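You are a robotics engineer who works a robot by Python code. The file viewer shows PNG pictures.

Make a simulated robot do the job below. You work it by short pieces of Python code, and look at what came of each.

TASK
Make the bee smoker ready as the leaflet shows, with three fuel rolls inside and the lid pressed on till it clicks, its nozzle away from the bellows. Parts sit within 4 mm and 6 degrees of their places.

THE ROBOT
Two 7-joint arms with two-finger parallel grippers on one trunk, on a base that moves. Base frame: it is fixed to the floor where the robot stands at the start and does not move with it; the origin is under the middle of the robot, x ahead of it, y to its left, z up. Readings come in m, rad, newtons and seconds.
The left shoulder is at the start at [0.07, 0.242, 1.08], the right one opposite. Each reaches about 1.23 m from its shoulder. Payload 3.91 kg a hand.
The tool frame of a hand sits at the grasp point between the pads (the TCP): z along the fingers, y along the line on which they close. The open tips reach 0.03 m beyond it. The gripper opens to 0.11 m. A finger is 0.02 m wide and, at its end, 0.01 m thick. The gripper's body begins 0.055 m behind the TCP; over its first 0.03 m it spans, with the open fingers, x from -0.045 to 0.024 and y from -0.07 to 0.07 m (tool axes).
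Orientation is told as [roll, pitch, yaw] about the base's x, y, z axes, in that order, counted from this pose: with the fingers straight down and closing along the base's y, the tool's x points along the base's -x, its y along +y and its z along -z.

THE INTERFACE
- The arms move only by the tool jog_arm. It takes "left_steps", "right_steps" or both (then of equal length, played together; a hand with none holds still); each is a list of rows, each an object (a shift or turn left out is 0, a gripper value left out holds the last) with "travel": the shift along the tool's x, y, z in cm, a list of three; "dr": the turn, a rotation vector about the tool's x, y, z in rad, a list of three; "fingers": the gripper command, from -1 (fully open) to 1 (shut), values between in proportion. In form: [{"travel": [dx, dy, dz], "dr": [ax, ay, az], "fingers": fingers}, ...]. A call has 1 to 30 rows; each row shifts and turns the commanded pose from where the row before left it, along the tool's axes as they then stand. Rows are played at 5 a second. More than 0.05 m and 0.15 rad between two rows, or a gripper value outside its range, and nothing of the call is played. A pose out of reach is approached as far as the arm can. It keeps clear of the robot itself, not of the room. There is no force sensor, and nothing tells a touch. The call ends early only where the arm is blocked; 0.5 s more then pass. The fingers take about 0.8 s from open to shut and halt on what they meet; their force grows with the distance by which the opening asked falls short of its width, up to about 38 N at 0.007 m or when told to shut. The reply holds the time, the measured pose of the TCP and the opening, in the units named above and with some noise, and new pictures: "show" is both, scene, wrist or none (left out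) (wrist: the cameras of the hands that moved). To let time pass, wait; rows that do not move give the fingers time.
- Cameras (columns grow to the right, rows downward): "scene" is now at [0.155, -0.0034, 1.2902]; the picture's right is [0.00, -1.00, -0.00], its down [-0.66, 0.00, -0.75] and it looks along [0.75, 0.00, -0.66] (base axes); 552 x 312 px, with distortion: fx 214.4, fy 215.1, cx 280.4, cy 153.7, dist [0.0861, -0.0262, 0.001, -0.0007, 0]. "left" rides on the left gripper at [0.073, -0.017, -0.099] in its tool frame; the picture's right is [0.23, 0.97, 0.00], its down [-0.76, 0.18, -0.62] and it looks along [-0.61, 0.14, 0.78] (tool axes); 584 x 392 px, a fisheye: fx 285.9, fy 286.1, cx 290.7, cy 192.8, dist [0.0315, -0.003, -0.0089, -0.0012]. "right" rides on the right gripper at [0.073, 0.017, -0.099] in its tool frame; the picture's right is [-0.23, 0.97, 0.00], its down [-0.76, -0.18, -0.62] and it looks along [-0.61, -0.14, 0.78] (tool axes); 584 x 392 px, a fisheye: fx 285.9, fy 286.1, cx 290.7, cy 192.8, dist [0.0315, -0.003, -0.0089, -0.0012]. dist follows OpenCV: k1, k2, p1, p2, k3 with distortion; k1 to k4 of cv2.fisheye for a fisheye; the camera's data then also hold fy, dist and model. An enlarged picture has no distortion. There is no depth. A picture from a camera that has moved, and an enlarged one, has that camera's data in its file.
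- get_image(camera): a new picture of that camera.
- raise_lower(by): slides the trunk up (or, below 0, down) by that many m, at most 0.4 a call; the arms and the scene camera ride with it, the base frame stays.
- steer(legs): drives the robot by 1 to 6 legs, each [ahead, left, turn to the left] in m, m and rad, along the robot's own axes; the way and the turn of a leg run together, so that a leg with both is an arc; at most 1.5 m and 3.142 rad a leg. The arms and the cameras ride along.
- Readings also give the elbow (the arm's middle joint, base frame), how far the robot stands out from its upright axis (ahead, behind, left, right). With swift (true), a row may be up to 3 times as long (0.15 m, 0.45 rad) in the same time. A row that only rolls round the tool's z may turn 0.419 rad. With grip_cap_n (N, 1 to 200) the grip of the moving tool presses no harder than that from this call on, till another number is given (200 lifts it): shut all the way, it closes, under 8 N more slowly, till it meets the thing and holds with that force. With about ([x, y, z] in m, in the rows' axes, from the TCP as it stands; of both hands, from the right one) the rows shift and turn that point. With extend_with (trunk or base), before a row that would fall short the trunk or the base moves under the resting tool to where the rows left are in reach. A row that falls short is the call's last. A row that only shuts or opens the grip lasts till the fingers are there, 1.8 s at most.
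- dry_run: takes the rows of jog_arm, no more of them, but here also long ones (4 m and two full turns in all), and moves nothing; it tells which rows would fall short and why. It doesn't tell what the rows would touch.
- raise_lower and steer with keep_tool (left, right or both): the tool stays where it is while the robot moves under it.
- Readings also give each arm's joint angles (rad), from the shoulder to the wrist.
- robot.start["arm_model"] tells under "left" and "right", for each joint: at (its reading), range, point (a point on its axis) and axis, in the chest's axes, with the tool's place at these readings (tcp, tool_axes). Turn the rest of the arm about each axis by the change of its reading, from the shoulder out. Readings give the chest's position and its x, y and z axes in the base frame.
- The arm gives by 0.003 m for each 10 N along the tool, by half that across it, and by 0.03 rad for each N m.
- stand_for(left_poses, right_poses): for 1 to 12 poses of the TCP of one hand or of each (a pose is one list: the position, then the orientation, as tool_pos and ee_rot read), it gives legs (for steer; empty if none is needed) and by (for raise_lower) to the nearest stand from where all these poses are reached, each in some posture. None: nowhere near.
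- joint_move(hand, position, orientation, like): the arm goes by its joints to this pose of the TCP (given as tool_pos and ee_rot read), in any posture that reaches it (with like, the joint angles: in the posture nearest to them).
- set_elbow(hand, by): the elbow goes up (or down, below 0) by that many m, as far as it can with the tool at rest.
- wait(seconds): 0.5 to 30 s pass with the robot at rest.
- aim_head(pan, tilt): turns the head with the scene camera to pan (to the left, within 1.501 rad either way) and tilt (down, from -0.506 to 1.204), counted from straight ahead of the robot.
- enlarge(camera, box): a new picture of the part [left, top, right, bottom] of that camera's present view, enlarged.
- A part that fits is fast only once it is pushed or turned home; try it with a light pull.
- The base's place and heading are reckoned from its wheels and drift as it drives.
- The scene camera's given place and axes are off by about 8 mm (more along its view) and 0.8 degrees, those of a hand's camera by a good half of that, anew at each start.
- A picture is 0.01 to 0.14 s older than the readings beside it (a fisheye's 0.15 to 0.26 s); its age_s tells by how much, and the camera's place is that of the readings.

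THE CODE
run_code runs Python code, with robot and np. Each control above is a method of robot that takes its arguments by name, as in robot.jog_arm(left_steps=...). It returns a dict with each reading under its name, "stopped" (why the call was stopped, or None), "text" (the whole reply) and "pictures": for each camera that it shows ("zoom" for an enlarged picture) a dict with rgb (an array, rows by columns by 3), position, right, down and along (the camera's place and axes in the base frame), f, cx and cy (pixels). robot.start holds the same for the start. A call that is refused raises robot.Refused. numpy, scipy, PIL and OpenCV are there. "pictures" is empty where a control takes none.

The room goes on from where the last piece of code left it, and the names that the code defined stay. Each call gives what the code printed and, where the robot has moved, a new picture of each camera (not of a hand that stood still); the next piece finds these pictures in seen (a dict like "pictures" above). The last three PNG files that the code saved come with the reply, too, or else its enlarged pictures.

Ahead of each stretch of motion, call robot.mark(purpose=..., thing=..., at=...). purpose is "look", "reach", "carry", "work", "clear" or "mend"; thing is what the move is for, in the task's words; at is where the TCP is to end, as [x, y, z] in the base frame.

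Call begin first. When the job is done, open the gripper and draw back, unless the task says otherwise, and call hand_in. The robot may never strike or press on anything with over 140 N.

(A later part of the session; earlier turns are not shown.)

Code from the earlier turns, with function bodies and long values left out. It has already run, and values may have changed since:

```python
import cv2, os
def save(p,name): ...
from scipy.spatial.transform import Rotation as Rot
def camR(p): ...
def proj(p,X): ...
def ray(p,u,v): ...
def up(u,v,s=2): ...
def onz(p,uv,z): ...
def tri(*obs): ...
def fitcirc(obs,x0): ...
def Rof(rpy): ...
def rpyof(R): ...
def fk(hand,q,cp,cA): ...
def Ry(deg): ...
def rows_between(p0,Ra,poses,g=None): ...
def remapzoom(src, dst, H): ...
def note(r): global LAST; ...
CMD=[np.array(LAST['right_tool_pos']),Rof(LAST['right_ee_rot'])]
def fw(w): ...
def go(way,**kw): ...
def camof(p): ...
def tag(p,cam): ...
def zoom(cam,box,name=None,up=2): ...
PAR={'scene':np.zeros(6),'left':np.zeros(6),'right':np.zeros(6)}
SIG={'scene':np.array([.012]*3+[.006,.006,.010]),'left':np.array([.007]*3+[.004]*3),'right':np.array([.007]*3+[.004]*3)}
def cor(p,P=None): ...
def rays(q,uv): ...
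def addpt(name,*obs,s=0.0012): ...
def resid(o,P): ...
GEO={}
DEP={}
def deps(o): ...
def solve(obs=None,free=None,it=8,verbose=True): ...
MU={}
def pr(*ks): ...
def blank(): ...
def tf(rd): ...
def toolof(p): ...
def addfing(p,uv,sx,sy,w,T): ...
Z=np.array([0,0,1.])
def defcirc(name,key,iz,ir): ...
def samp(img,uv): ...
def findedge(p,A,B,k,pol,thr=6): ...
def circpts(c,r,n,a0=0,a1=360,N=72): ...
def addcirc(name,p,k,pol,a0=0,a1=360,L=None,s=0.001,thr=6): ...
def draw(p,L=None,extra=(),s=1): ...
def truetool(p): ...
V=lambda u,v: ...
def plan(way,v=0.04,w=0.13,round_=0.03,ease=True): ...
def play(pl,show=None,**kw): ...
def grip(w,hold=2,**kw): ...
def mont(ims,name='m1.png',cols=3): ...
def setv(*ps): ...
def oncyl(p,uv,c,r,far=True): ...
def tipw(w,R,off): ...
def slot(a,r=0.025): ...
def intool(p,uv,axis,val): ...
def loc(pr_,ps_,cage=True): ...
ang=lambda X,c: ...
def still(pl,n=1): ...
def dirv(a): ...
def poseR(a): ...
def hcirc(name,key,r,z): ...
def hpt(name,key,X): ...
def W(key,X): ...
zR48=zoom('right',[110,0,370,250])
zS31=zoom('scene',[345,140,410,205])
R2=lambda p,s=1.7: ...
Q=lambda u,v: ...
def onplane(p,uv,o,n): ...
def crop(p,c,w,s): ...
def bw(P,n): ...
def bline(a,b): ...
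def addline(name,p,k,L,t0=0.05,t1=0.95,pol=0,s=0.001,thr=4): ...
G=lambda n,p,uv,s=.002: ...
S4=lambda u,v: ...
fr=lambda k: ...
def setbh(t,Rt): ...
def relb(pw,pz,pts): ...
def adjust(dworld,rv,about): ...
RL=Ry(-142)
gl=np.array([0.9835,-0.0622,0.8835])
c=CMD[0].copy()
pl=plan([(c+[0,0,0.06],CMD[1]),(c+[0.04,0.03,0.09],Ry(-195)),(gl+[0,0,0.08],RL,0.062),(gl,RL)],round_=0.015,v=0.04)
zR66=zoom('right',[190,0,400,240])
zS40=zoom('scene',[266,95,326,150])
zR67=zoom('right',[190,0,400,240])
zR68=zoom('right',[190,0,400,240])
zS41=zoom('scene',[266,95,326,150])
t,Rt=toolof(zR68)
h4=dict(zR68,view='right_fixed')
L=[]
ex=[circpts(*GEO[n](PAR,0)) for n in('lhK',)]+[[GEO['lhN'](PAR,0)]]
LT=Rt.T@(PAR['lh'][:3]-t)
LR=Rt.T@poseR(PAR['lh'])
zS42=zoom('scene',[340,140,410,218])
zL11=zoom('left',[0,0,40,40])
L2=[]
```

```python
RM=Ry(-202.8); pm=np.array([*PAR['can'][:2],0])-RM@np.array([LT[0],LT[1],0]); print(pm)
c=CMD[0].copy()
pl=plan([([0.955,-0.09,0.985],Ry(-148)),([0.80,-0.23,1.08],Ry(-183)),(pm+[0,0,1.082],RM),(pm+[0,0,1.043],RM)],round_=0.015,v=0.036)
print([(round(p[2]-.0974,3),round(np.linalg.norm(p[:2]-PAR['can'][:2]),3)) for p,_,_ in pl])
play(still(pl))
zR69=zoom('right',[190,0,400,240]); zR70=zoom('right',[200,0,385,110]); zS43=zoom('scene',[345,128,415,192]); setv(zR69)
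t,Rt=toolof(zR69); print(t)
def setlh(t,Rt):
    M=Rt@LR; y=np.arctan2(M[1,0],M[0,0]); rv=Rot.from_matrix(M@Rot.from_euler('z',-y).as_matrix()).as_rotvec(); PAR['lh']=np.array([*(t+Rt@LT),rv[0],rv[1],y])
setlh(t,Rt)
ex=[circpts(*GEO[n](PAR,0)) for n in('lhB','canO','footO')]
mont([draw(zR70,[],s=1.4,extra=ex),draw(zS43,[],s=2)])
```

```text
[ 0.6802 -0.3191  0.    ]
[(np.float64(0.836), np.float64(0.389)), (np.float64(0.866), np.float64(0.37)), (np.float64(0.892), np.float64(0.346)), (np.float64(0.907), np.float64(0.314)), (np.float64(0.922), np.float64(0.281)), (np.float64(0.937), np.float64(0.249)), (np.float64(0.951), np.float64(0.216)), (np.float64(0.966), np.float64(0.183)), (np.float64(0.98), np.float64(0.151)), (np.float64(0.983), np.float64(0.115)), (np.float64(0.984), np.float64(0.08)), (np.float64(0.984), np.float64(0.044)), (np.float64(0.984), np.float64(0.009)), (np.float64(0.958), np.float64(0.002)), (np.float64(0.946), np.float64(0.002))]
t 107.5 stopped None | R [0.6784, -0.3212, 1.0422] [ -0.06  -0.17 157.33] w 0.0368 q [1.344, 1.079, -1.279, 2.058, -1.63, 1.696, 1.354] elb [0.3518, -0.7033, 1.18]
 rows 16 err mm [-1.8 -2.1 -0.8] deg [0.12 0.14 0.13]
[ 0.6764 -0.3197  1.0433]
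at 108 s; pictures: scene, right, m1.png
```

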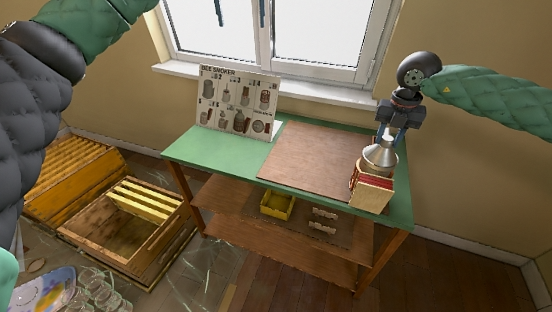

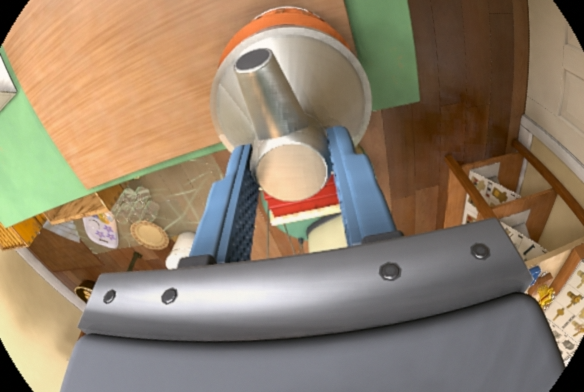

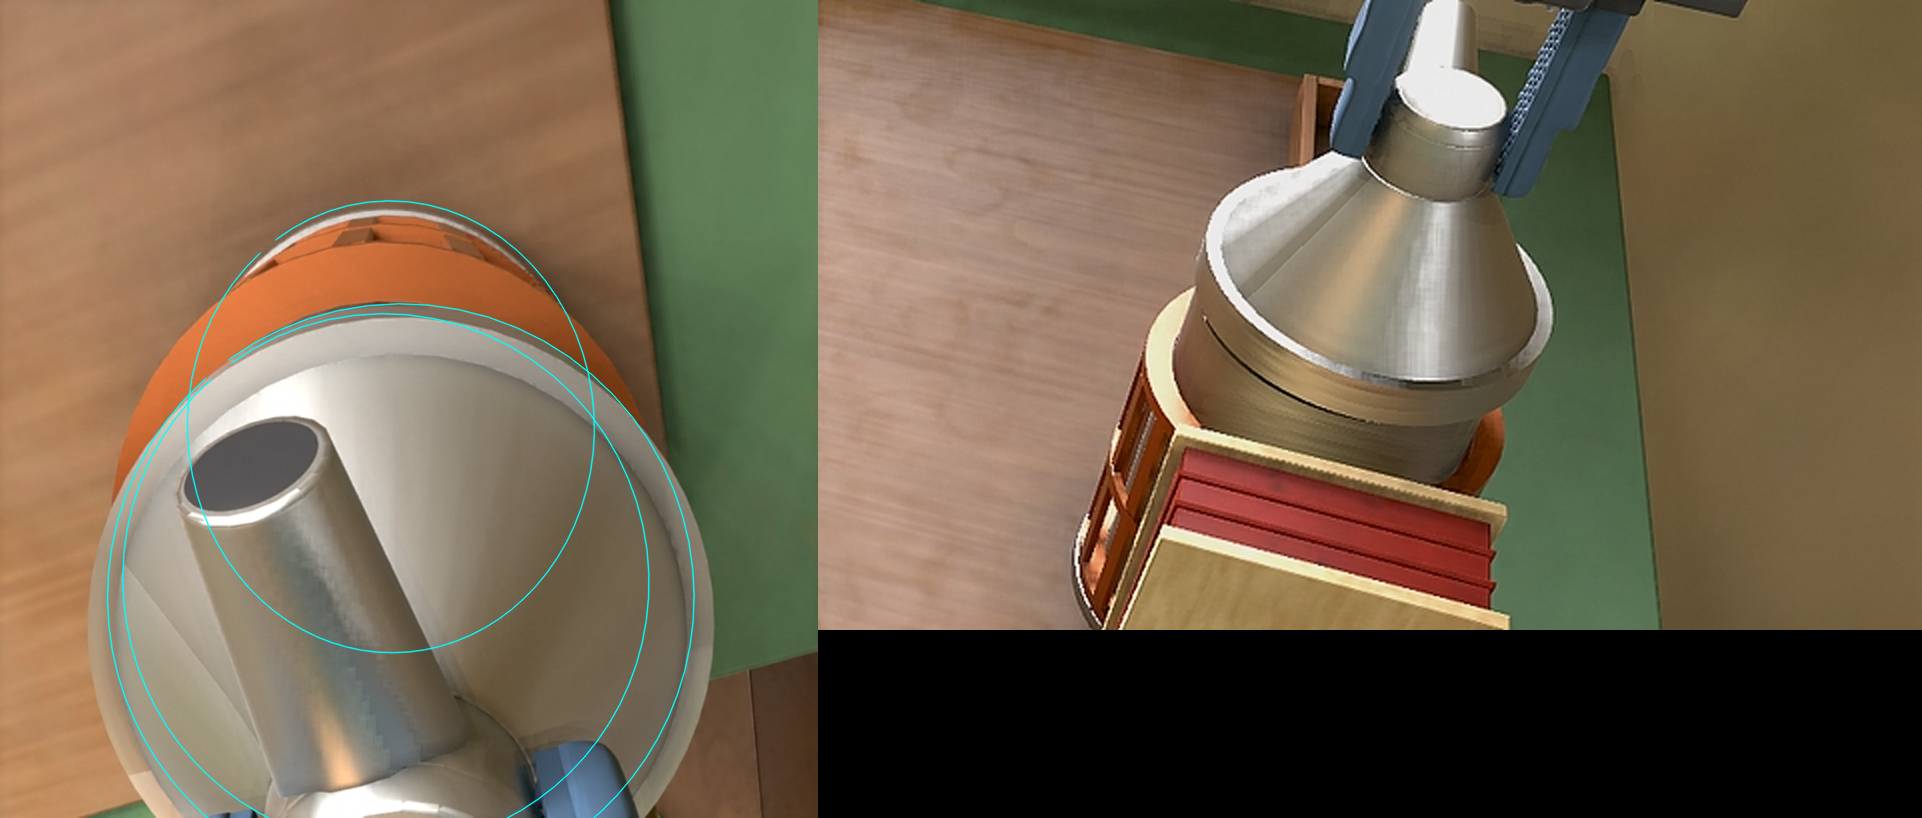

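```python
PAR['cg']=np.array([*PAR['can'][:2],0.907]); GEO['cgO']=lambda P,p:(P['cg'],0.0598,Z); DEP['cgO']=['cg']
Lc=[]
for k in (5,3):
    for p in (zS31,zS42): addcirc('canO',p,4,-1,-100,120,L=Lc); addcirc('canI',p,4,1,-100,120,L=Lc); addcirc('cgO',p,k,0,60,130,L=Lc)
    addcirc('cgO',zR48,k,0,-40,110,L=Lc); addcirc('cgO',zS31,k,0,200,280,L=Lc)
    solve(Lc,free=lambda k:k in('cg',zS31['view'],zS42['view']),it=4)
pr('cg',zS42['view']); print((PAR['cg']-PAR['can'][:3])*1e3)
def sil(name,key,sgn,r,z0,z1):
    def f(P,p):
        c=np.array([*P[key][:2],0]); d=cor(p)['position']-c; D=np.hypot(*d[:2]); a=np.arctan2(d[1],d[0])+sgn*np.arccos(r/D); e=c+r*np.array([np.cos(a),np.sin(a),0]); return e+[0,0,z0],e+[0,0,z1]
    GEO[name]=f; DEP[name]=[key]
sil('silL','can',-1,0.0497,0.912,0.938); sil('silR','can',1,0.0497,0.912,0.938)
def rellid(hw,hz,sc,verbose=True):
    L=[]; t,Rt=toolof(hw); setlh(t,Rt); MU['lh']=PAR['lh'].copy(); SIG['lh']=np.array([.003,.003,.003,.005,.005,.005]); L.append(G('lhN',hw,(198,191),.002))
    for k in (9,5,3,2.5):
        ks=min(k,4)
        addcirc('footO',hz,k,-1,-55,15,L=L,thr=4); addcirc('cgO',hz,k,0,-75,35,L=L); addcirc('lhO',hw,min(k,4),0,-130,70,L=L); addcirc('lhI',hw,min(k,4),0,-130,70,L=L)
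        addcirc('footO',sc,ks,-1,55,110,L=L); addcirc('cgO',sc,ks,0,50,110,L=L); addcirc('lhO',sc,ks,-1,40,130,L=L); addcirc('lhI',sc,ks,1,60,130,L=L); addcirc('lhK',sc,ks,-1,60,260,L=L)
        L[:]=[(o[0],o[1]+'',*o[2:]) for o in L]; Lb=[]; addcirc('lhO',sc,ks,-1,215,285,L=Lb); addcirc('lhB',sc,ks,0,70,250,L=Lb); addline('silL',sc,ks,Lb); addline('silR',sc,ks,Lb)
        solve(L+Lb,free=lambda k:k in('lh',hw['view'],sc['view']),it=4,verbose=k<3 and verbose)
    pr('lh',hw['view'],sc['view']); print('skirt bottom vs rim',((W('lh',[0,0,-.016])[0]-PAR['can'][:3])*1e3).round(2),'deg',np.degrees(PAR['lh'][3:]).round(2))
    return L+Lb
L=rellid(zR69,zR70,zS43)
mont([draw(zR70,L),draw(zR69,L),draw(zS43,L,s=1.4)])
```

```text
big circ cgO scene_0.1608_0.0010_1.4378_0.0011 2.8
 big circ cgO right_0.7762_-0.2802_1.0723_-0.5110 2.3
 big circ cgO right_0.7762_-0.2802_1.0723_-0.5110 2.5
cg [ 0.6829 -0.3199  0.9052] +- [0.1 0.1 0.4]
scene_0.1608_0.0010_1.4378_0.0011 [-0.0001 -0.0003  0.0001 -0.0005  0.0002 -0.0001] +- [0.8 0.8 1.  0.7 0.6 0.9]
[  0.2813  -0.1171 -34.5444]
lh [ 0.6805 -0.3209  0.9623 -0.0018 -0.     -0.3494] +- [0.1 0.1 0.4 2.5 2.5 4. ]
right_0.7383_-0.3640_1.1409_0.3641 [ 0.0003  0.0007  0.0008 -0.0009 -0.001  -0.0014] +- [0.9 1.1 1.2 0.3 0.4 0.4]
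scene_0.1575_-0.0026_1.4425_0.0028 [-0.0002 -0.0006  0.0001 -0.0001  0.0001 -0.    ] +- [0.7 0.5 1.  0.4 0.4 0.4]
skirt bottom vs rim [-2.16 -1.15  6.59] deg [ -0.1   -0.   -20.02]
at 108 s; pictures: m1.png
```

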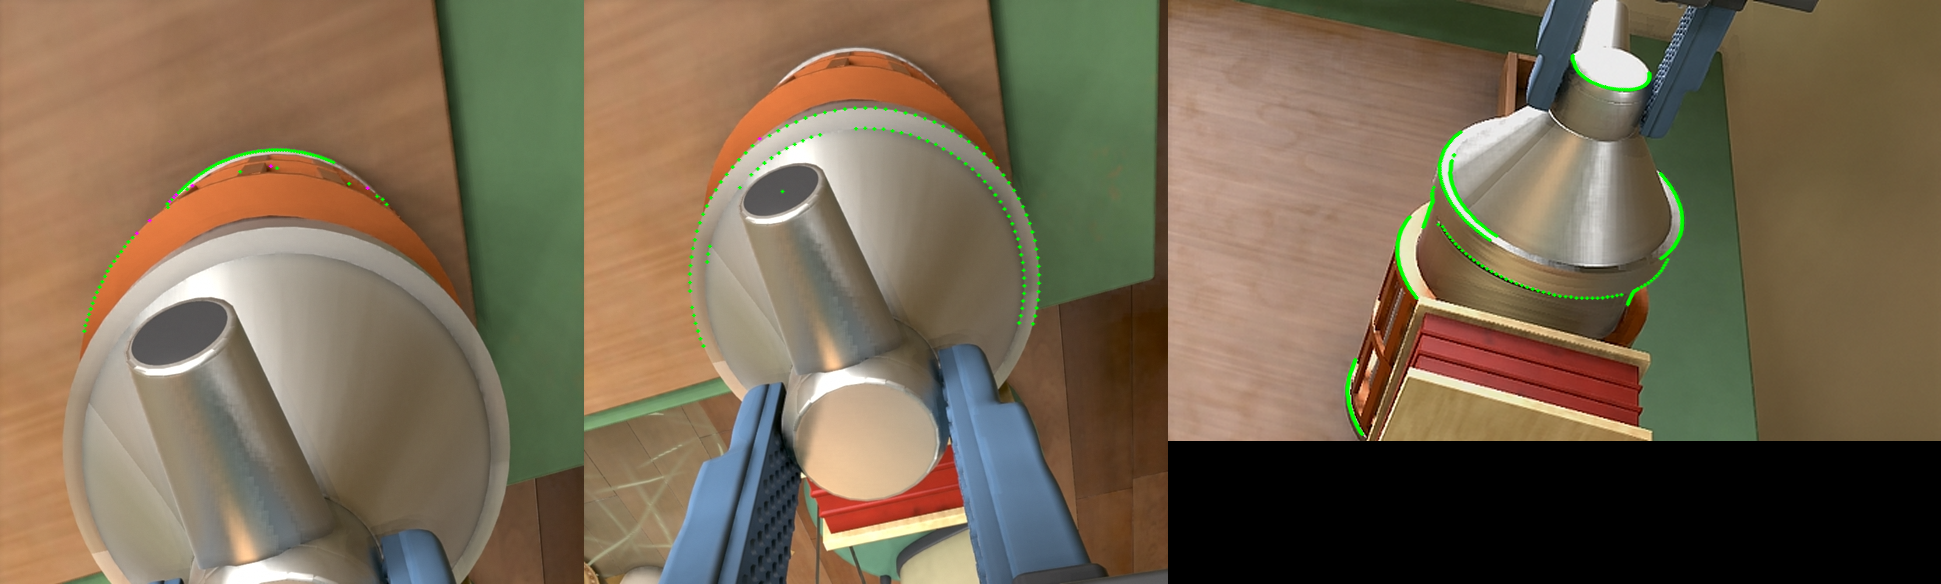

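```python
play(still(plan([(CMD[0]+[0.0012,0.0005,-0.003],RM)],v=0.002,ease=False)))
zR71=zoom('right',[190,0,400,240]); zR72=zoom('right',[200,0,385,110]); zS44=zoom('scene',[345,128,415,192]); setv(zR71)
L=rellid(zR71,zR72,zS44)
zS45=zoom('scene',[358,150,402,182])
mont([draw(zR72,L,extra=[circpts(*GEO['cgO'](PAR,0))],s=1.4),draw(zS45,[],s=2)])
```

```text
t 108.3 stopped None | R [0.6794, -0.319, 1.0404] [ -0.06  -0.17 157.33] w 0.0368 q [1.342, 1.075, -1.281, 2.054, -1.634, 1.695, 1.356] elb [0.3556, -0.7002, 1.1763]
 rows 3 err mm [-2.  -0.4  0.4] deg [0.12 0.14 0.13]
lh [ 0.6822 -0.3194  0.9602  0.0011  0.0001 -0.3489] +- [0.1 0.1 0.4 2.5 2.4 4. ]
right_0.7404_-0.3635_1.1383_0.3652 [-0.0027  0.0003  0.0004 -0.0011 -0.0006 -0.0014] +- [0.9 1.1 1.2 0.3 0.4 0.4]
scene_0.1576_-0.0026_1.4425_0.0028 [-0.0002 -0.0006 -0.0001 -0.0001  0.0001  0.    ] +- [0.7 0.5 1.  0.4 0.4 0.4]
skirt bottom vs rim [-0.39  0.4   4.41] deg [  0.06   0.01 -19.99]
at 108 s; pictures: scene, m1.png
```

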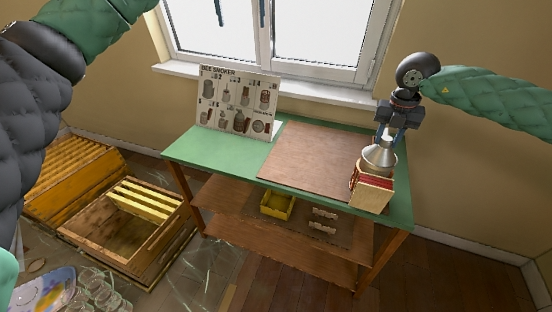

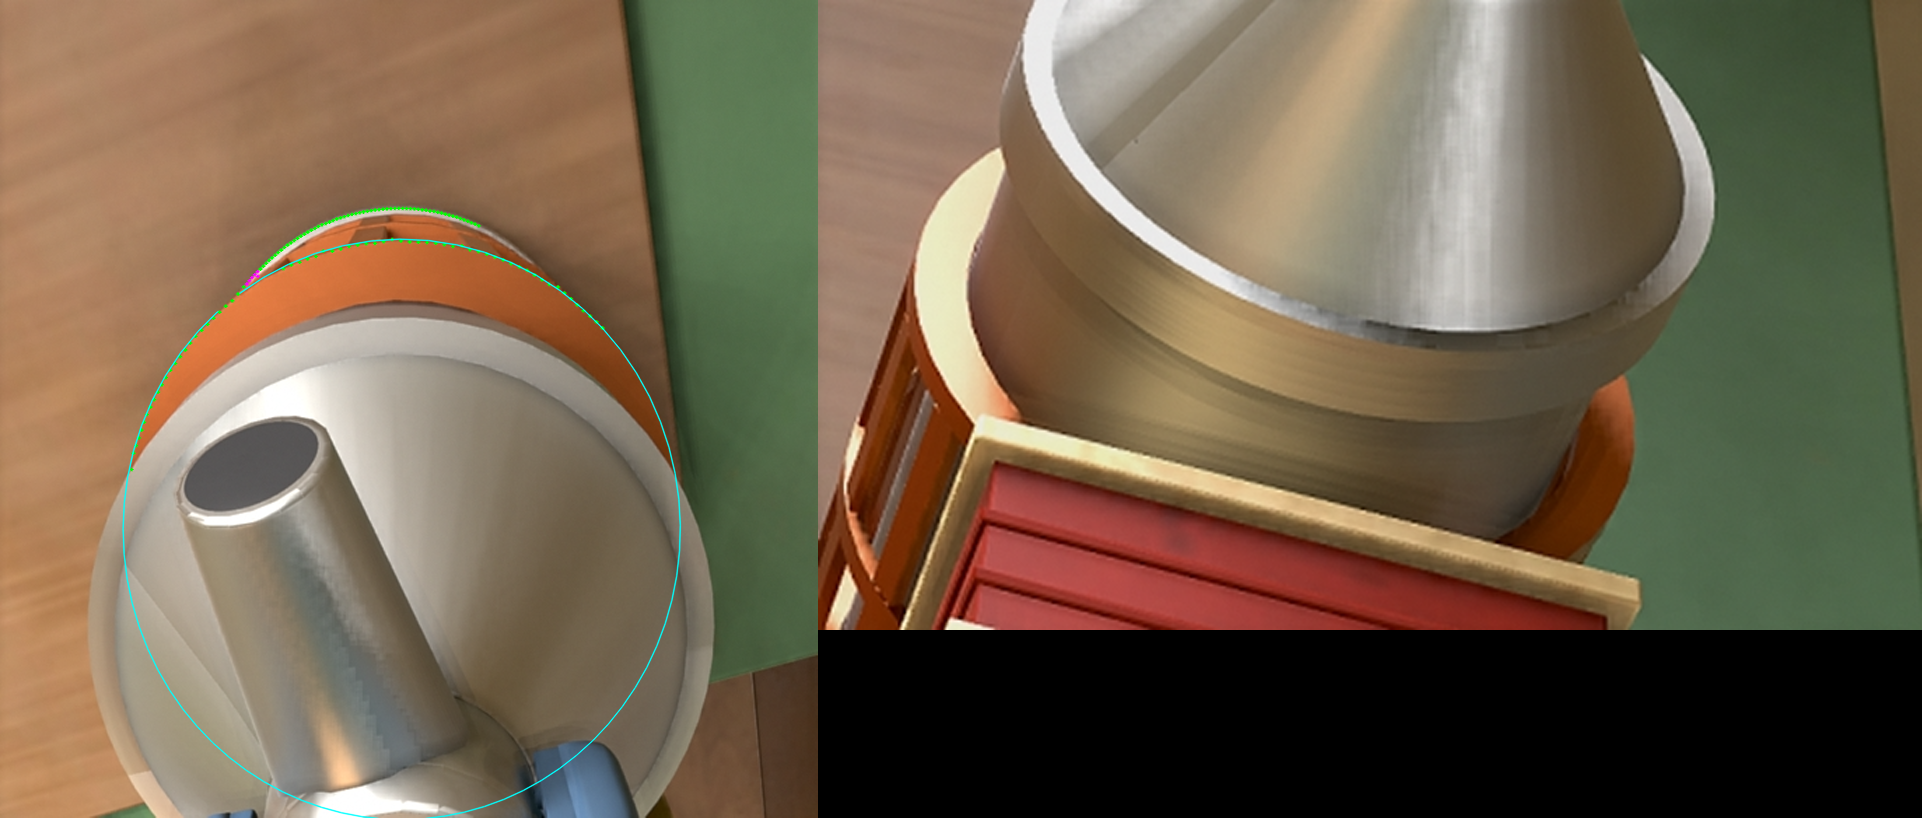

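```python
robot.mark(purpose='work',thing='lid',at=[0.680,-0.319,1.022])
play(still(plan([(CMD[0]+[0.0001,-0.0003,-0.010],RM)],v=0.003,ease=False)))
zR73=zoom('right',[190,0,400,240]); zR74=zoom('right',[200,0,385,110]); zS46=zoom('scene',[345,128,415,192]); setv(zR73)
sil('silL','can',-1,0.0497,0.910,0.926); sil('silR','can',1,0.0497,0.910,0.926)
L=rellid(zR73,zR74,zS46)
zS47=zoom('scene',[358,150,402,182])
mont([cv2.addWeighted(zR71['rgb'],.5,zR73['rgb'],.5,0),draw(zS47,[],s=2)])
```

```text
t 109.4 stopped None | R [0.682, -0.3188, 1.0288] [ -0.06  -0.23 157.33] w 0.0368 q [1.328, 1.073, -1.286, 2.051, -1.648, 1.682, 1.351] elb [0.3513, -0.6993, 1.1735]
 rows 5 err mm [ 0.5  0.1 -1.2] deg [0.14 0.19 0.13]
lh [ 0.6833 -0.3196  0.9496 -0.0002  0.0024 -0.3479] +- [0.1 0.1 0.4 2.5 2.4 4. ]
right_0.7425_-0.3626_1.1283_0.3641 [-0.0025  0.0009  0.0008 -0.0001 -0.0009 -0.0009] +- [0.9 1.1 1.2 0.3 0.4 0.4]
scene_0.1576_-0.0027_1.4425_0.0028 [-0.0002 -0.0005  0.0001 -0.0001  0.0001 -0.    ] +- [0.7 0.5 1.  0.4 0.4 0.4]
skirt bottom vs rim [ 0.62  0.23 -6.11] deg [ -0.01   0.14 -19.93]
at 109 s; pictures: scene, right, m1.png
```

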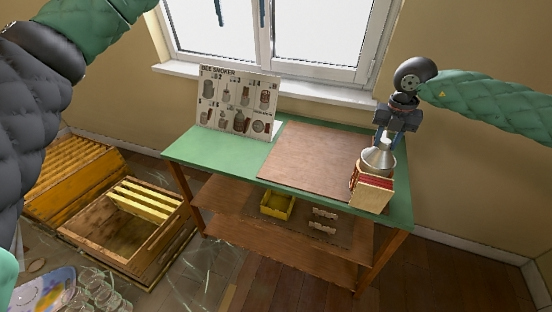

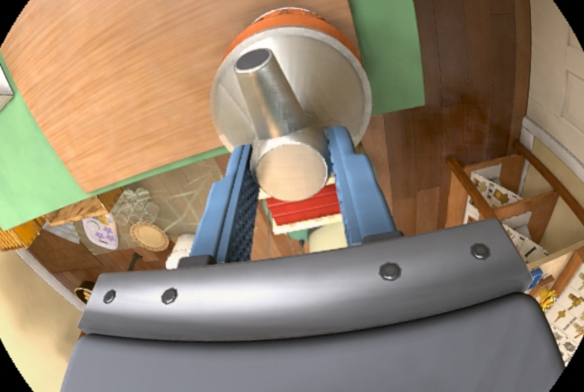

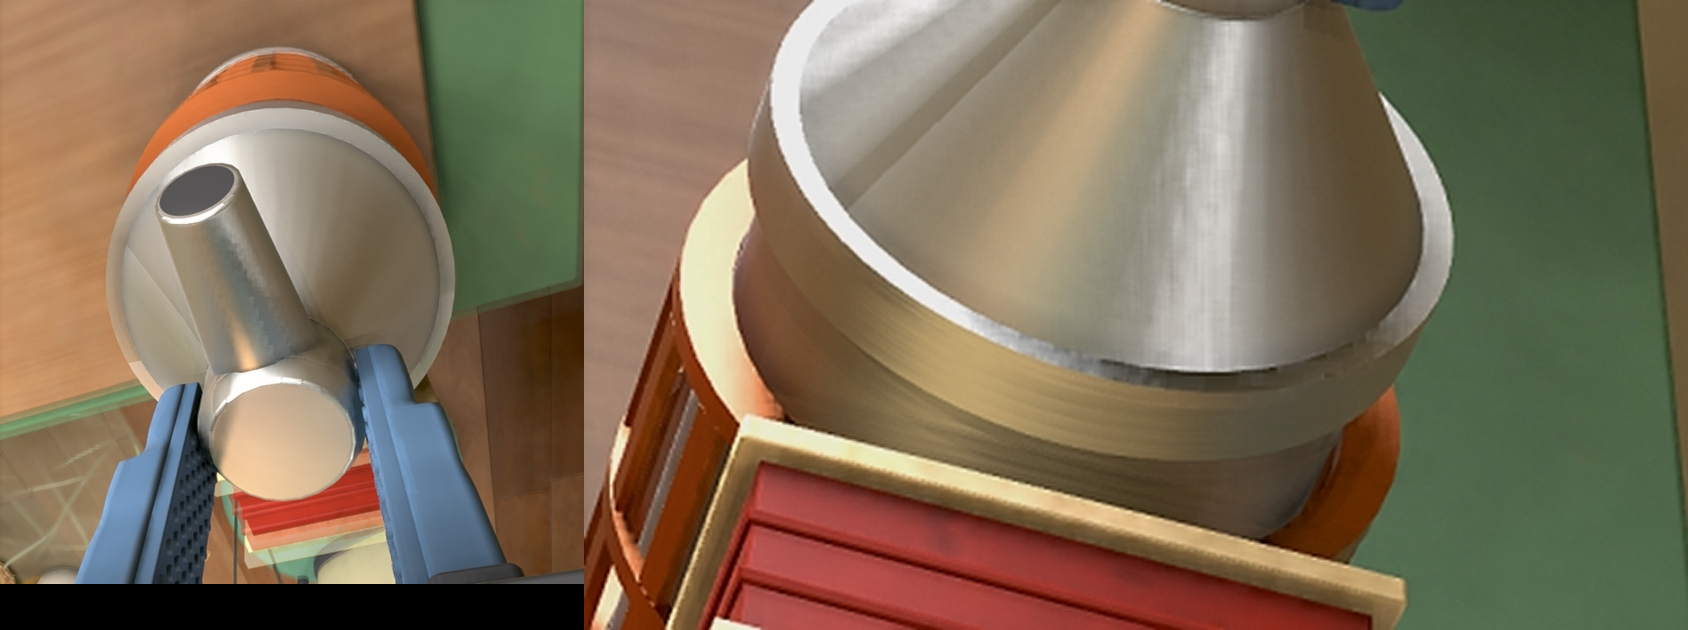

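```python
play(still(plan([(CMD[0]+[-0.0002,-0.0001,-0.014],RM)],v=0.003,ease=False),2))
zR75=zoom('right',[190,0,400,240]); zR76=zoom('right',[200,0,385,110]); zS48=zoom('scene',[345,128,415,192]); setv(zR75)
sil('silL','can',-1,0.0497,0.909,0.920); sil('silR','can',1,0.0497,0.909,0.920)
L=rellid(zR75,zR76,zS48)
zS49=zoom('scene',[358,150,402,182])
mont([cv2.addWeighted(zR73['rgb'],.5,zR75['rgb'],.5,0),draw(zS49,[],s=2)])
```

```text
t 110.9 stopped None | R [0.6808, -0.3194, 1.0231] [  0.17   0.23 157.22] w 0.0368 q [1.319, 1.072, -1.288, 2.047, -1.66, 1.677, 1.351] elb [0.356, -0.6964, 1.1704]
 rows 7 err mm [-0.5 -0.4  7.1] deg [-0.25 -0.14  0.02]
lh [ 0.6835 -0.3197  0.9438 -0.0029  0.0028 -0.3495] +- [0.1 0.1 0.4 2.5 2.5 4. ]
right_0.7412_-0.3626_1.1222_0.3628 [-0.0022  0.0004  0.0005 -0.001  -0.0013 -0.0019] +- [0.9 1.1 1.2 0.3 0.4 0.4]
scene_0.1552_-0.0022_1.4429_0.0025 [-0.     -0.0006 -0.0003 -0.0001  0.      0.0001] +- [0.7 0.5 1.  0.4 0.4 0.4]
skirt bottom vs rim [  0.83   0.02 -11.98] deg [ -0.16   0.16 -20.02]
at 111 s; pictures: scene, right, m1.png
```

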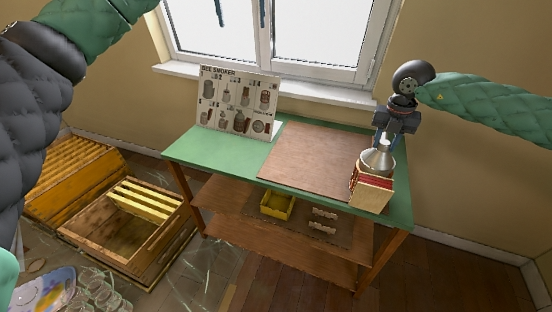

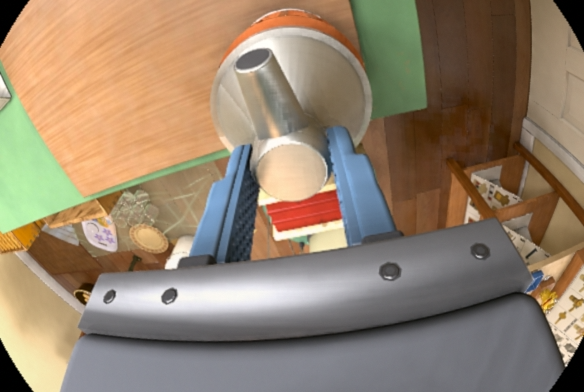

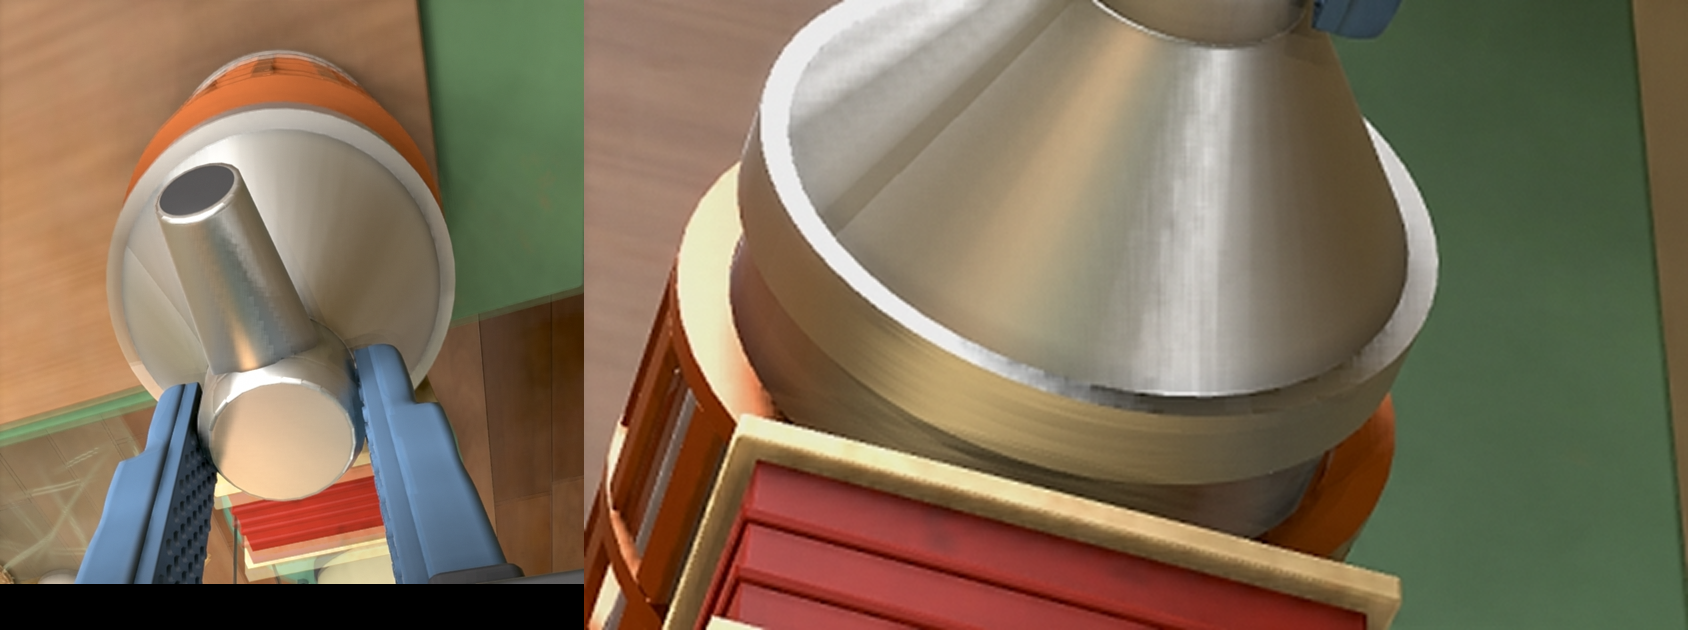

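```python
zc=CMD[0].copy()
play(still(plan([(zc+[0,0,0.012],RM)],v=0.003,ease=False),2))
zR77=zoom('right',[190,0,400,240]); zS50=zoom('scene',[358,150,402,182]); zS51=zoom('scene',[335,165,405,218]); setv(zR77)
print(zS49['position'],zS50['position'])
mont([zR75['rgb'],zR77['rgb'],cv2.addWeighted(zR75['rgb'],.5,zR77['rgb'],.5,0),zS49['rgb'],zS50['rgb'],draw(zS51,[],extra=[circpts(*GEO['footO'](PAR,0))])])
```

```text
t 112.6 stopped None | R [0.6802, -0.3197, 1.0263] [ -0.23   0.06 157.33] w 0.0368 q [1.321, 1.077, -1.283, 2.056, -1.655, 1.677, 1.353] elb [0.3513, -0.6991, 1.1733]
 rows 7 err mm [-1.1 -0.7 -1.7] deg [ 0.19 -0.14  0.13]
[ 0.1552 -0.0022  1.4429] [ 0.1577 -0.0028  1.4425]
at 113 s; pictures: scene, right, m1.png
```

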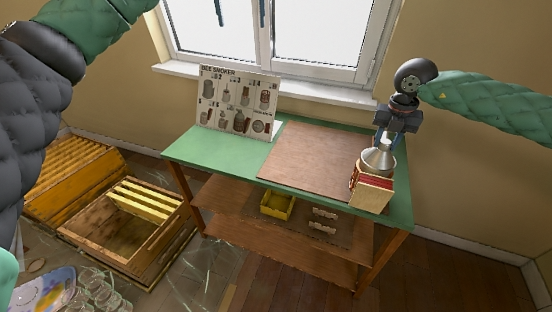

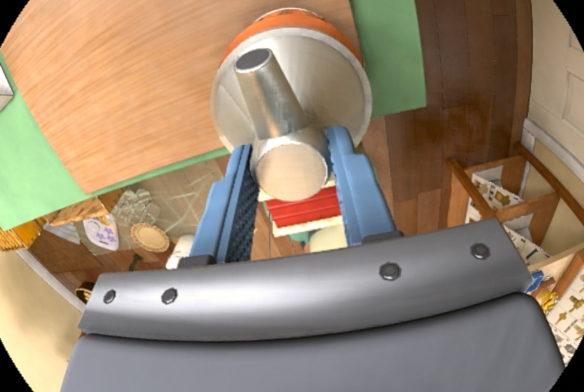

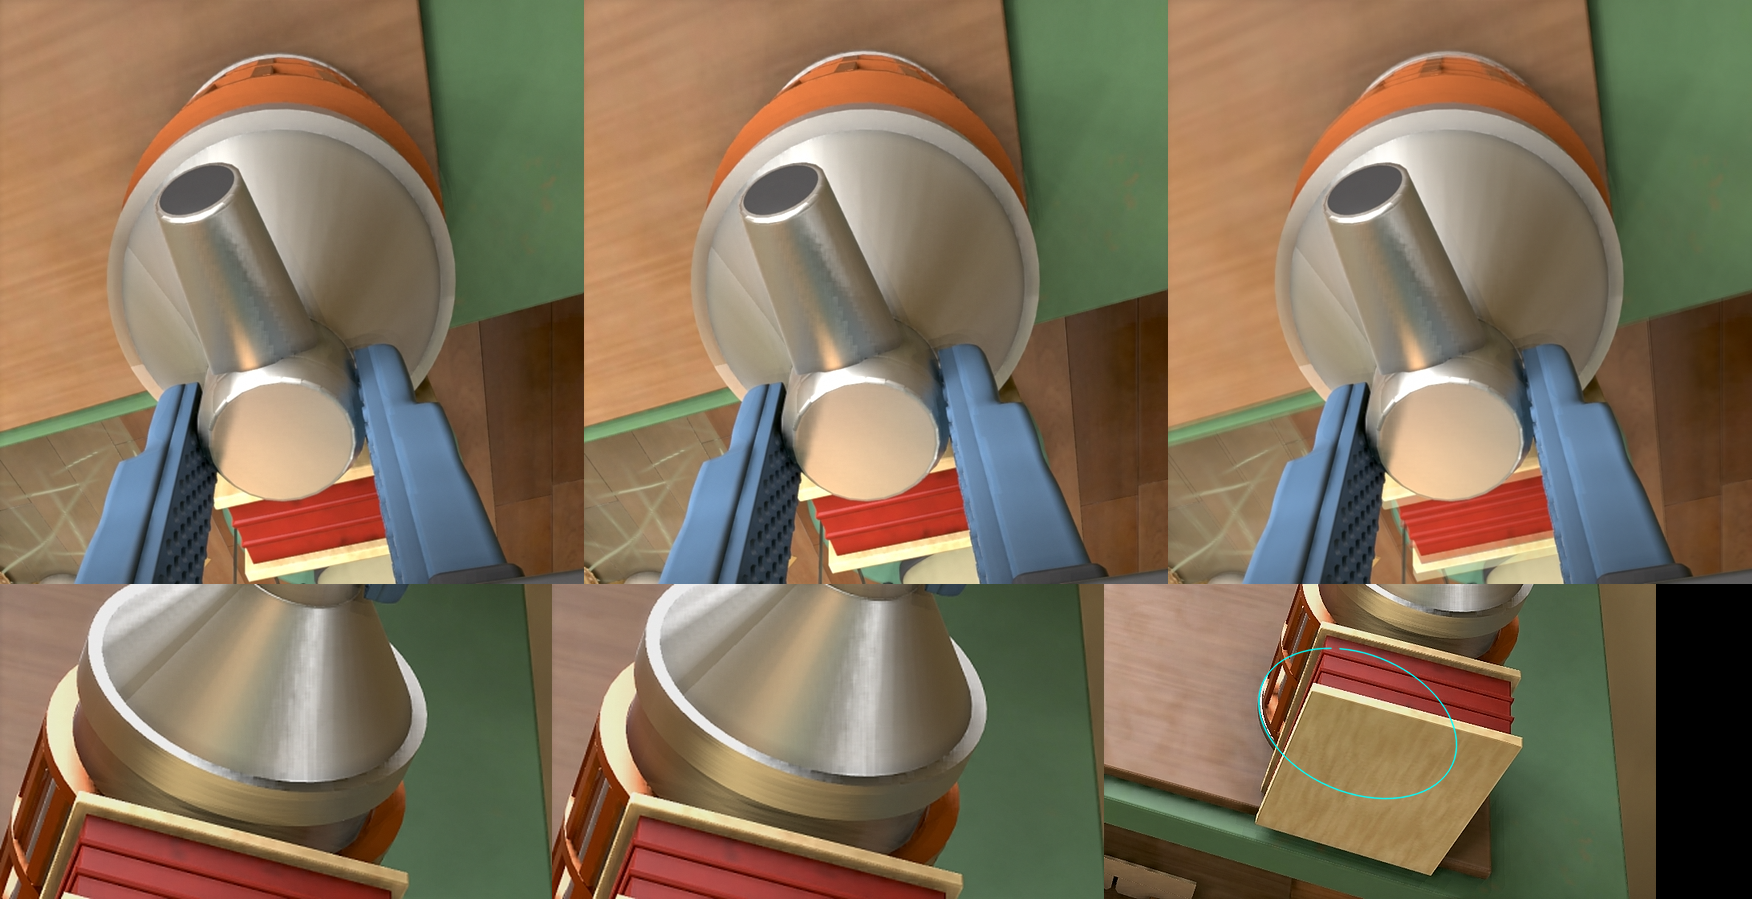

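```python
zR78=zoom('right',[200,0,385,110]); zS52=zoom('scene',[345,128,415,192])
L=rellid(zR77,zR78,zS52)
def rewarp(src,dst,z):
    qs,qd=cor(src),cor(dst); h,w=dst['rgb'].shape[:2]; uu,vv=np.meshgrid(np.arange(w),np.arange(h)); d=rays(qd,np.c_[uu.ravel(),vv.ravel()])
    X=qd['position']+d*((z-qd['position'][2])/d[:,2])[:,None]; uv=proj(qs,X).astype(np.float32).reshape(h,w,2); return cv2.remap(src['rgb'],uv[...,0],uv[...,1],cv2.INTER_CUBIC)
A=rewarp(zS49,zS50,0.93); B=zS50['rgb']; g=lambda i:cv2.cvtColor(i,cv2.COLOR_RGB2GRAY)
mont([cv2.resize(np.dstack([g(A),g(B),g(B)]),None,fx=2,fy=2,interpolation=cv2.INTER_CUBIC)])
```

```text
lh [ 0.6824 -0.3197  0.9481  0.0022 -0.0006 -0.3482] +- [0.1 0.1 0.4 2.5 2.5 4. ]
right_0.7402_-0.3631_1.1270_0.3660 [-0.002   0.0003  0.0004 -0.0004 -0.0013 -0.0013] +- [0.9 1.1 1.2 0.3 0.4 0.4]
scene_0.1577_-0.0028_1.4425_0.0028 [-0.0003 -0.0006 -0.0003 -0.0001  0.      0.    ] +- [0.7 0.5 1.  0.4 0.4 0.4]
skirt bottom vs rim [-0.2   0.14 -7.65] deg [  0.12  -0.04 -19.95]
at 113 s; pictures: m1.png
```

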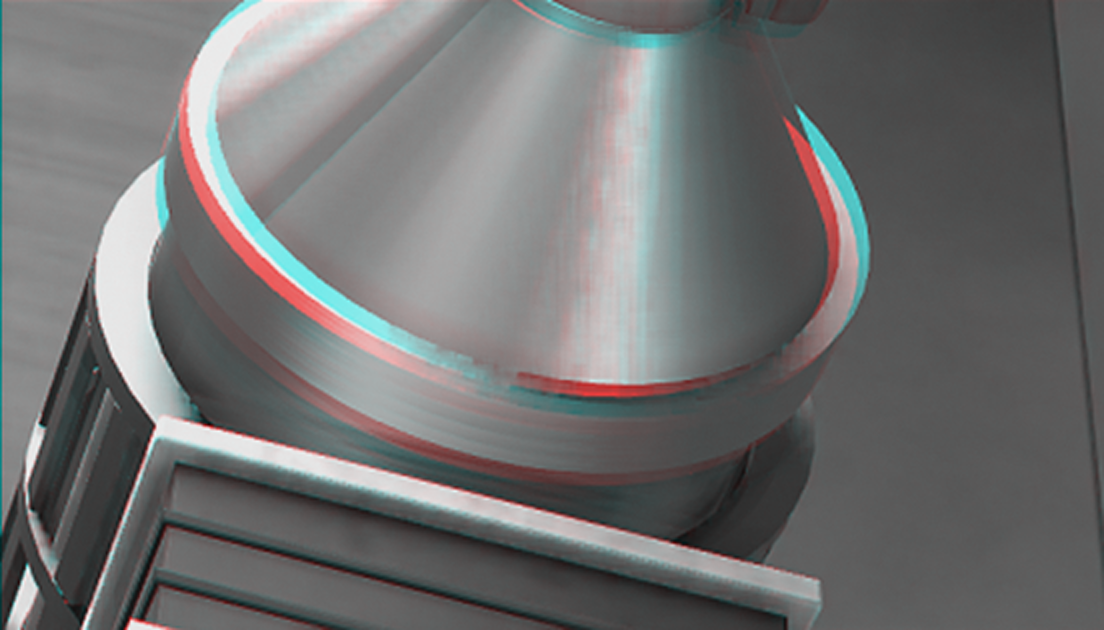

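```python
robot.mark(purpose='work',thing='lid',at=[0.680,-0.319,1.022])
play(still(plan([(CMD[0]+[0,0,0.013],RM)],v=0.005,ease=False)))
zR79=zoom('right',[190,0,400,240]); zR80=zoom('right',[200,0,385,110]); zS53=zoom('scene',[345,128,415,192]); setv(zR79)
sil('silL','can',-1,0.0497,0.912,0.936); sil('silR','can',1,0.0497,0.912,0.936)
L=rellid(zR79,zR80,zS53); print(CMD[0]); blank()
```

```text
t 113.7 stopped None | R [0.6799, -0.319, 1.0416] [ -0.23   0.06 157.33] w 0.0368 q [1.335, 1.075, -1.272, 2.058, -1.639, 1.695, 1.356] elb [0.3534, -0.7002, 1.1781]
 rows 4 err mm [-1.4  0.   0.6] deg [ 0.19 -0.14  0.13]
lh [ 0.6821 -0.3191  0.9606  0.0018 -0.0001 -0.3495] +- [0.1 0.1 0.4 2.5 2.4 4. ]
right_0.7409_-0.3623_1.1393_0.3667 [-0.0021  0.0007  0.0006  0.0004 -0.0006 -0.001 ] +- [0.9 1.1 1.2 0.3 0.4 0.4]
scene_0.1575_-0.0027_1.4425_0.0028 [-0.0004 -0.0005 -0.     -0.0001  0.0001 -0.    ] +- [0.7 0.5 1.  0.4 0.4 0.4]
skirt bottom vs rim [-0.55  0.76  4.87] deg [  0.1   -0.01 -20.02]
[ 0.6813 -0.319   1.041 ]
at 114 s; pictures: scene, right, a.png
```

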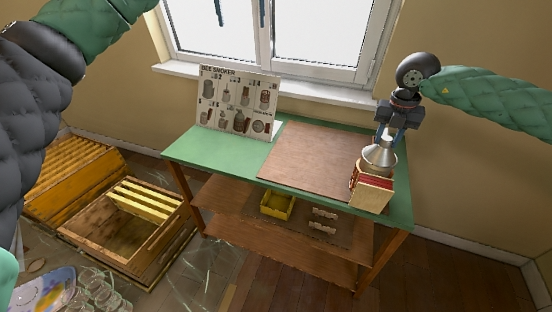

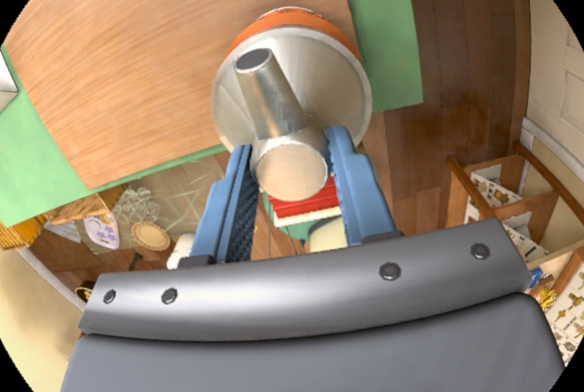

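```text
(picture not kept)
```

```python
p=CMD[0]+[-0.0004,-0.0004,0]
play(still(plan([([p[0],p[1],1.038],RM),([p[0],p[1],1.008],RM)],v=0.003,ease=False,round_=0.001),3))
zR81=zoom('right',[190,0,400,240]); zR82=zoom('right',[200,0,385,110]); zS54=zoom('scene',[345,128,415,192]); setv(zR81); zS55=zoom('scene',[358,150,402,182])
sil('silL','can',-1,0.0497,0.909,0.920); sil('silR','can',1,0.0497,0.909,0.920)
L=rellid(zR81,zR82,zS54)
def anag(a,b,z=0.93,s=2): A=rewarp(a,b,z); return cv2.resize(np.dstack([g(A),g(b['rgb']),g(b['rgb'])]),None,fx=s,fy=s,interpolation=cv2.INTER_CUBIC)
mont([np.dstack([g(zR75['rgb']),g(zR81['rgb']),g(zR81['rgb'])]),anag(zS49,zS55)])
```

```text
t 116.8 stopped None | R [0.6814, -0.3185, 1.0235] [ -0.11   0.69 157.16] w 0.0368 q [1.307, 1.073, -1.279, 2.049, -1.674, 1.67, 1.349] elb [0.3532, -0.7015, 1.1679]
 rows 15 err mm [ 0.5  0.9 15.5] deg [-0.16 -0.68 -0.04]
lh [ 0.6835 -0.3198  0.9437 -0.0017 -0.0025 -0.3519] +- [0.1 0.1 0.4 2.5 2.8 4. ]
right_0.7395_-0.3633_1.1218_0.3654 [-0.0021  0.0001  0.0004 -0.0012 -0.001  -0.0019] +- [0.9 1.1 1.2 0.3 0.4 0.4]
scene_0.1532_-0.0007_1.4431_0.0019 [-0.0001 -0.0004 -0.     -0.0001  0.0001  0.0001] +- [0.7 0.5 1.  0.4 0.4 0.4]
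skirt bottom vs rim [  0.91  -0.01 -12.01] deg [ -0.09  -0.14 -20.16]
at 117 s; pictures: scene, right, m1.png
```

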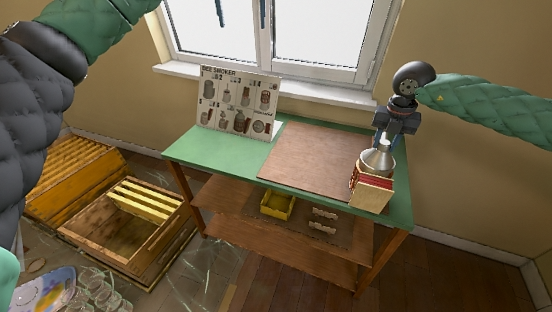

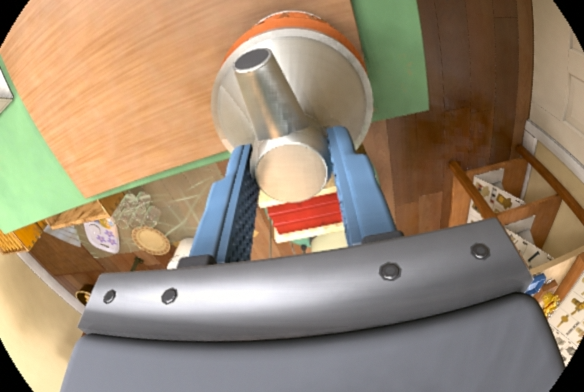

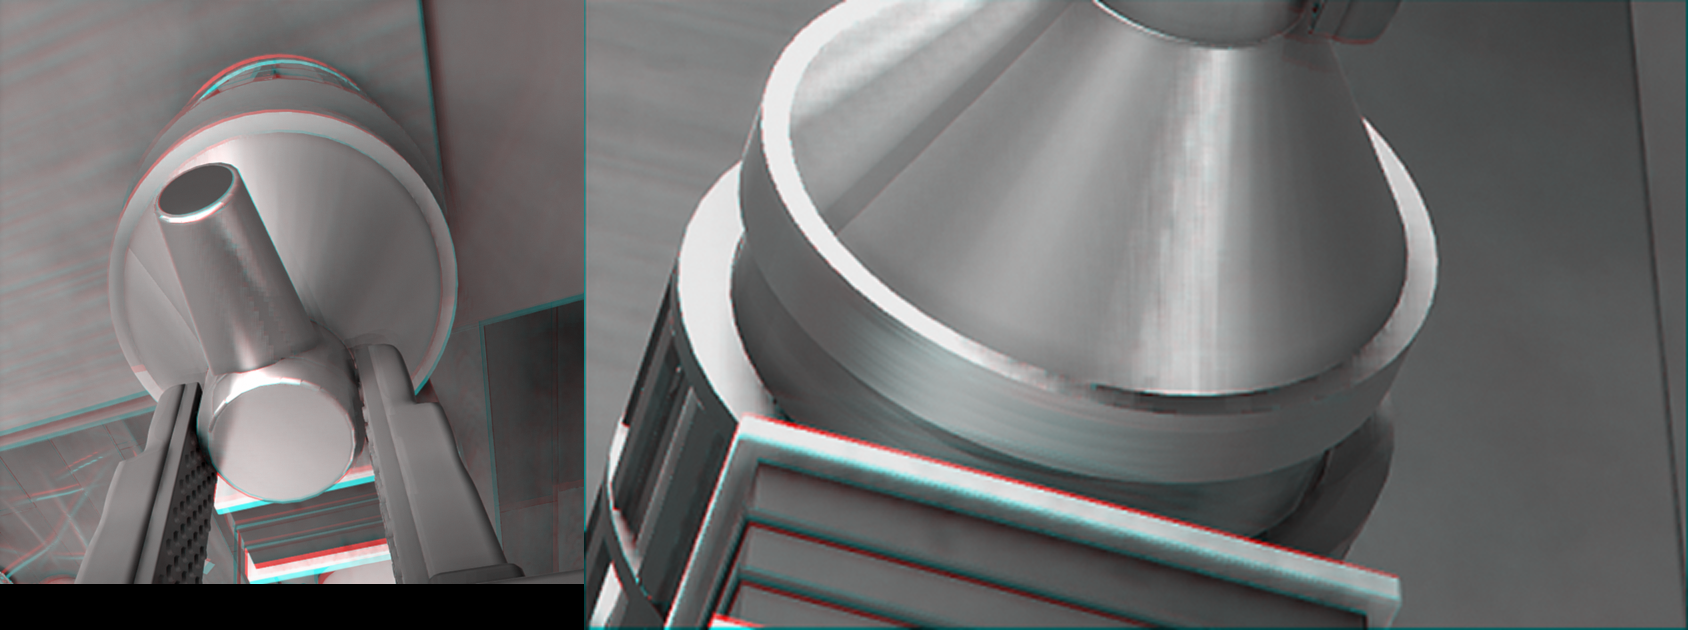

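```python
p=CMD[0].copy()
play(still(plan([([p[0],p[1],1.0262],RM)],v=0.004,ease=False),2))
zR83=zoom('right',[190,0,400,240]); zR84=zoom('right',[200,0,385,110]); zS56=zoom('scene',[345,128,415,192]); setv(zR83); zS57=zoom('scene',[358,150,402,182])
L=rellid(zR83,zR84,zS56)
mont([np.dstack([g(zR75['rgb']),g(zR83['rgb']),g(zR83['rgb'])]),anag(zS49,zS57)])
```

```text
t 118.7 stopped None | R [0.6819, -0.3202, 1.0266] [ -0.23   0.17 157.28] w 0.0368 q [1.312, 1.075, -1.272, 2.053, -1.658, 1.681, 1.349] elb [0.3519, -0.7025, 1.1694]
 rows 7 err mm [ 1.  -0.8  0.4] deg [ 0.14 -0.25  0.08]
lh [ 0.6827 -0.32    0.9475  0.0022  0.0071 -0.3494] +- [0.1 0.1 0.4 2.5 2.8 4. ]
right_0.7413_-0.3632_1.1241_0.3665 [-0.0024  0.0003  0.0004 -0.0002 -0.0005 -0.0023] +- [0.9 1.1 1.2 0.3 0.4 0.4]
scene_0.1574_-0.0025_1.4425_0.0027 [-0.0003 -0.0009 -0.0001 -0.0002  0.0001  0.0001] +- [0.7 0.5 1.  0.4 0.4 0.4]
skirt bottom vs rim [-0.03 -0.16 -8.23] deg [  0.13   0.41 -20.02]
at 119 s; pictures: scene, right, m1.png
```

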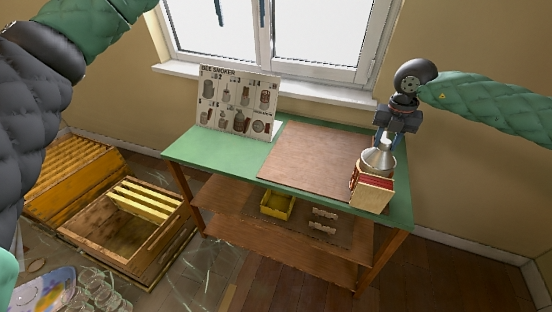

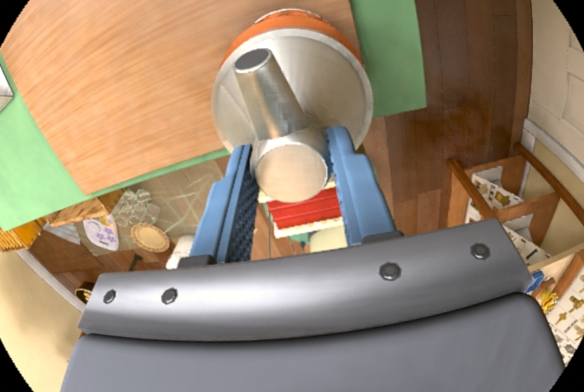

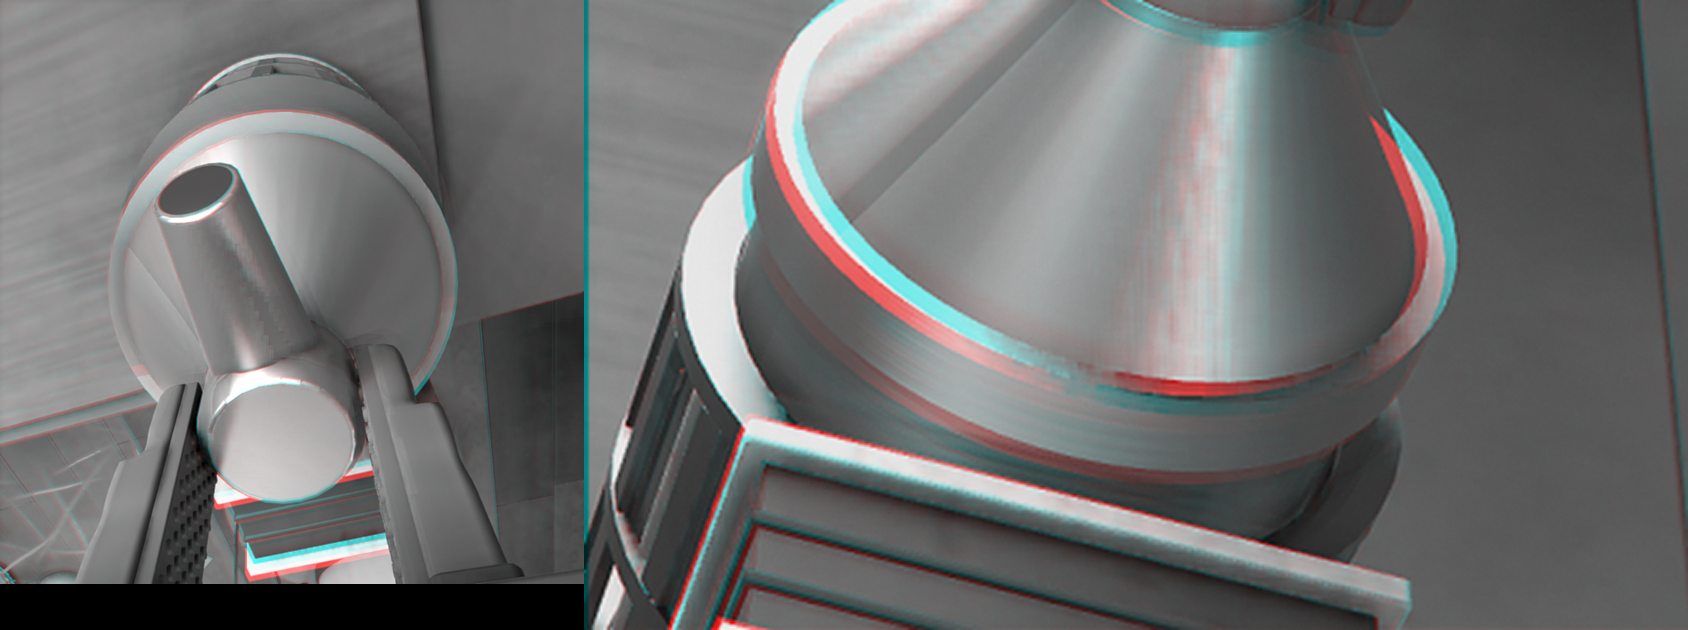

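```python
zL12=zoom('left',[262,68,340,140])
zS58=zoom('scene',[222,102,262,138])
mont([R2(zL12,1.5),R2(zS58,2)])
```

```text
at 119 s; pictures: m1.png
```

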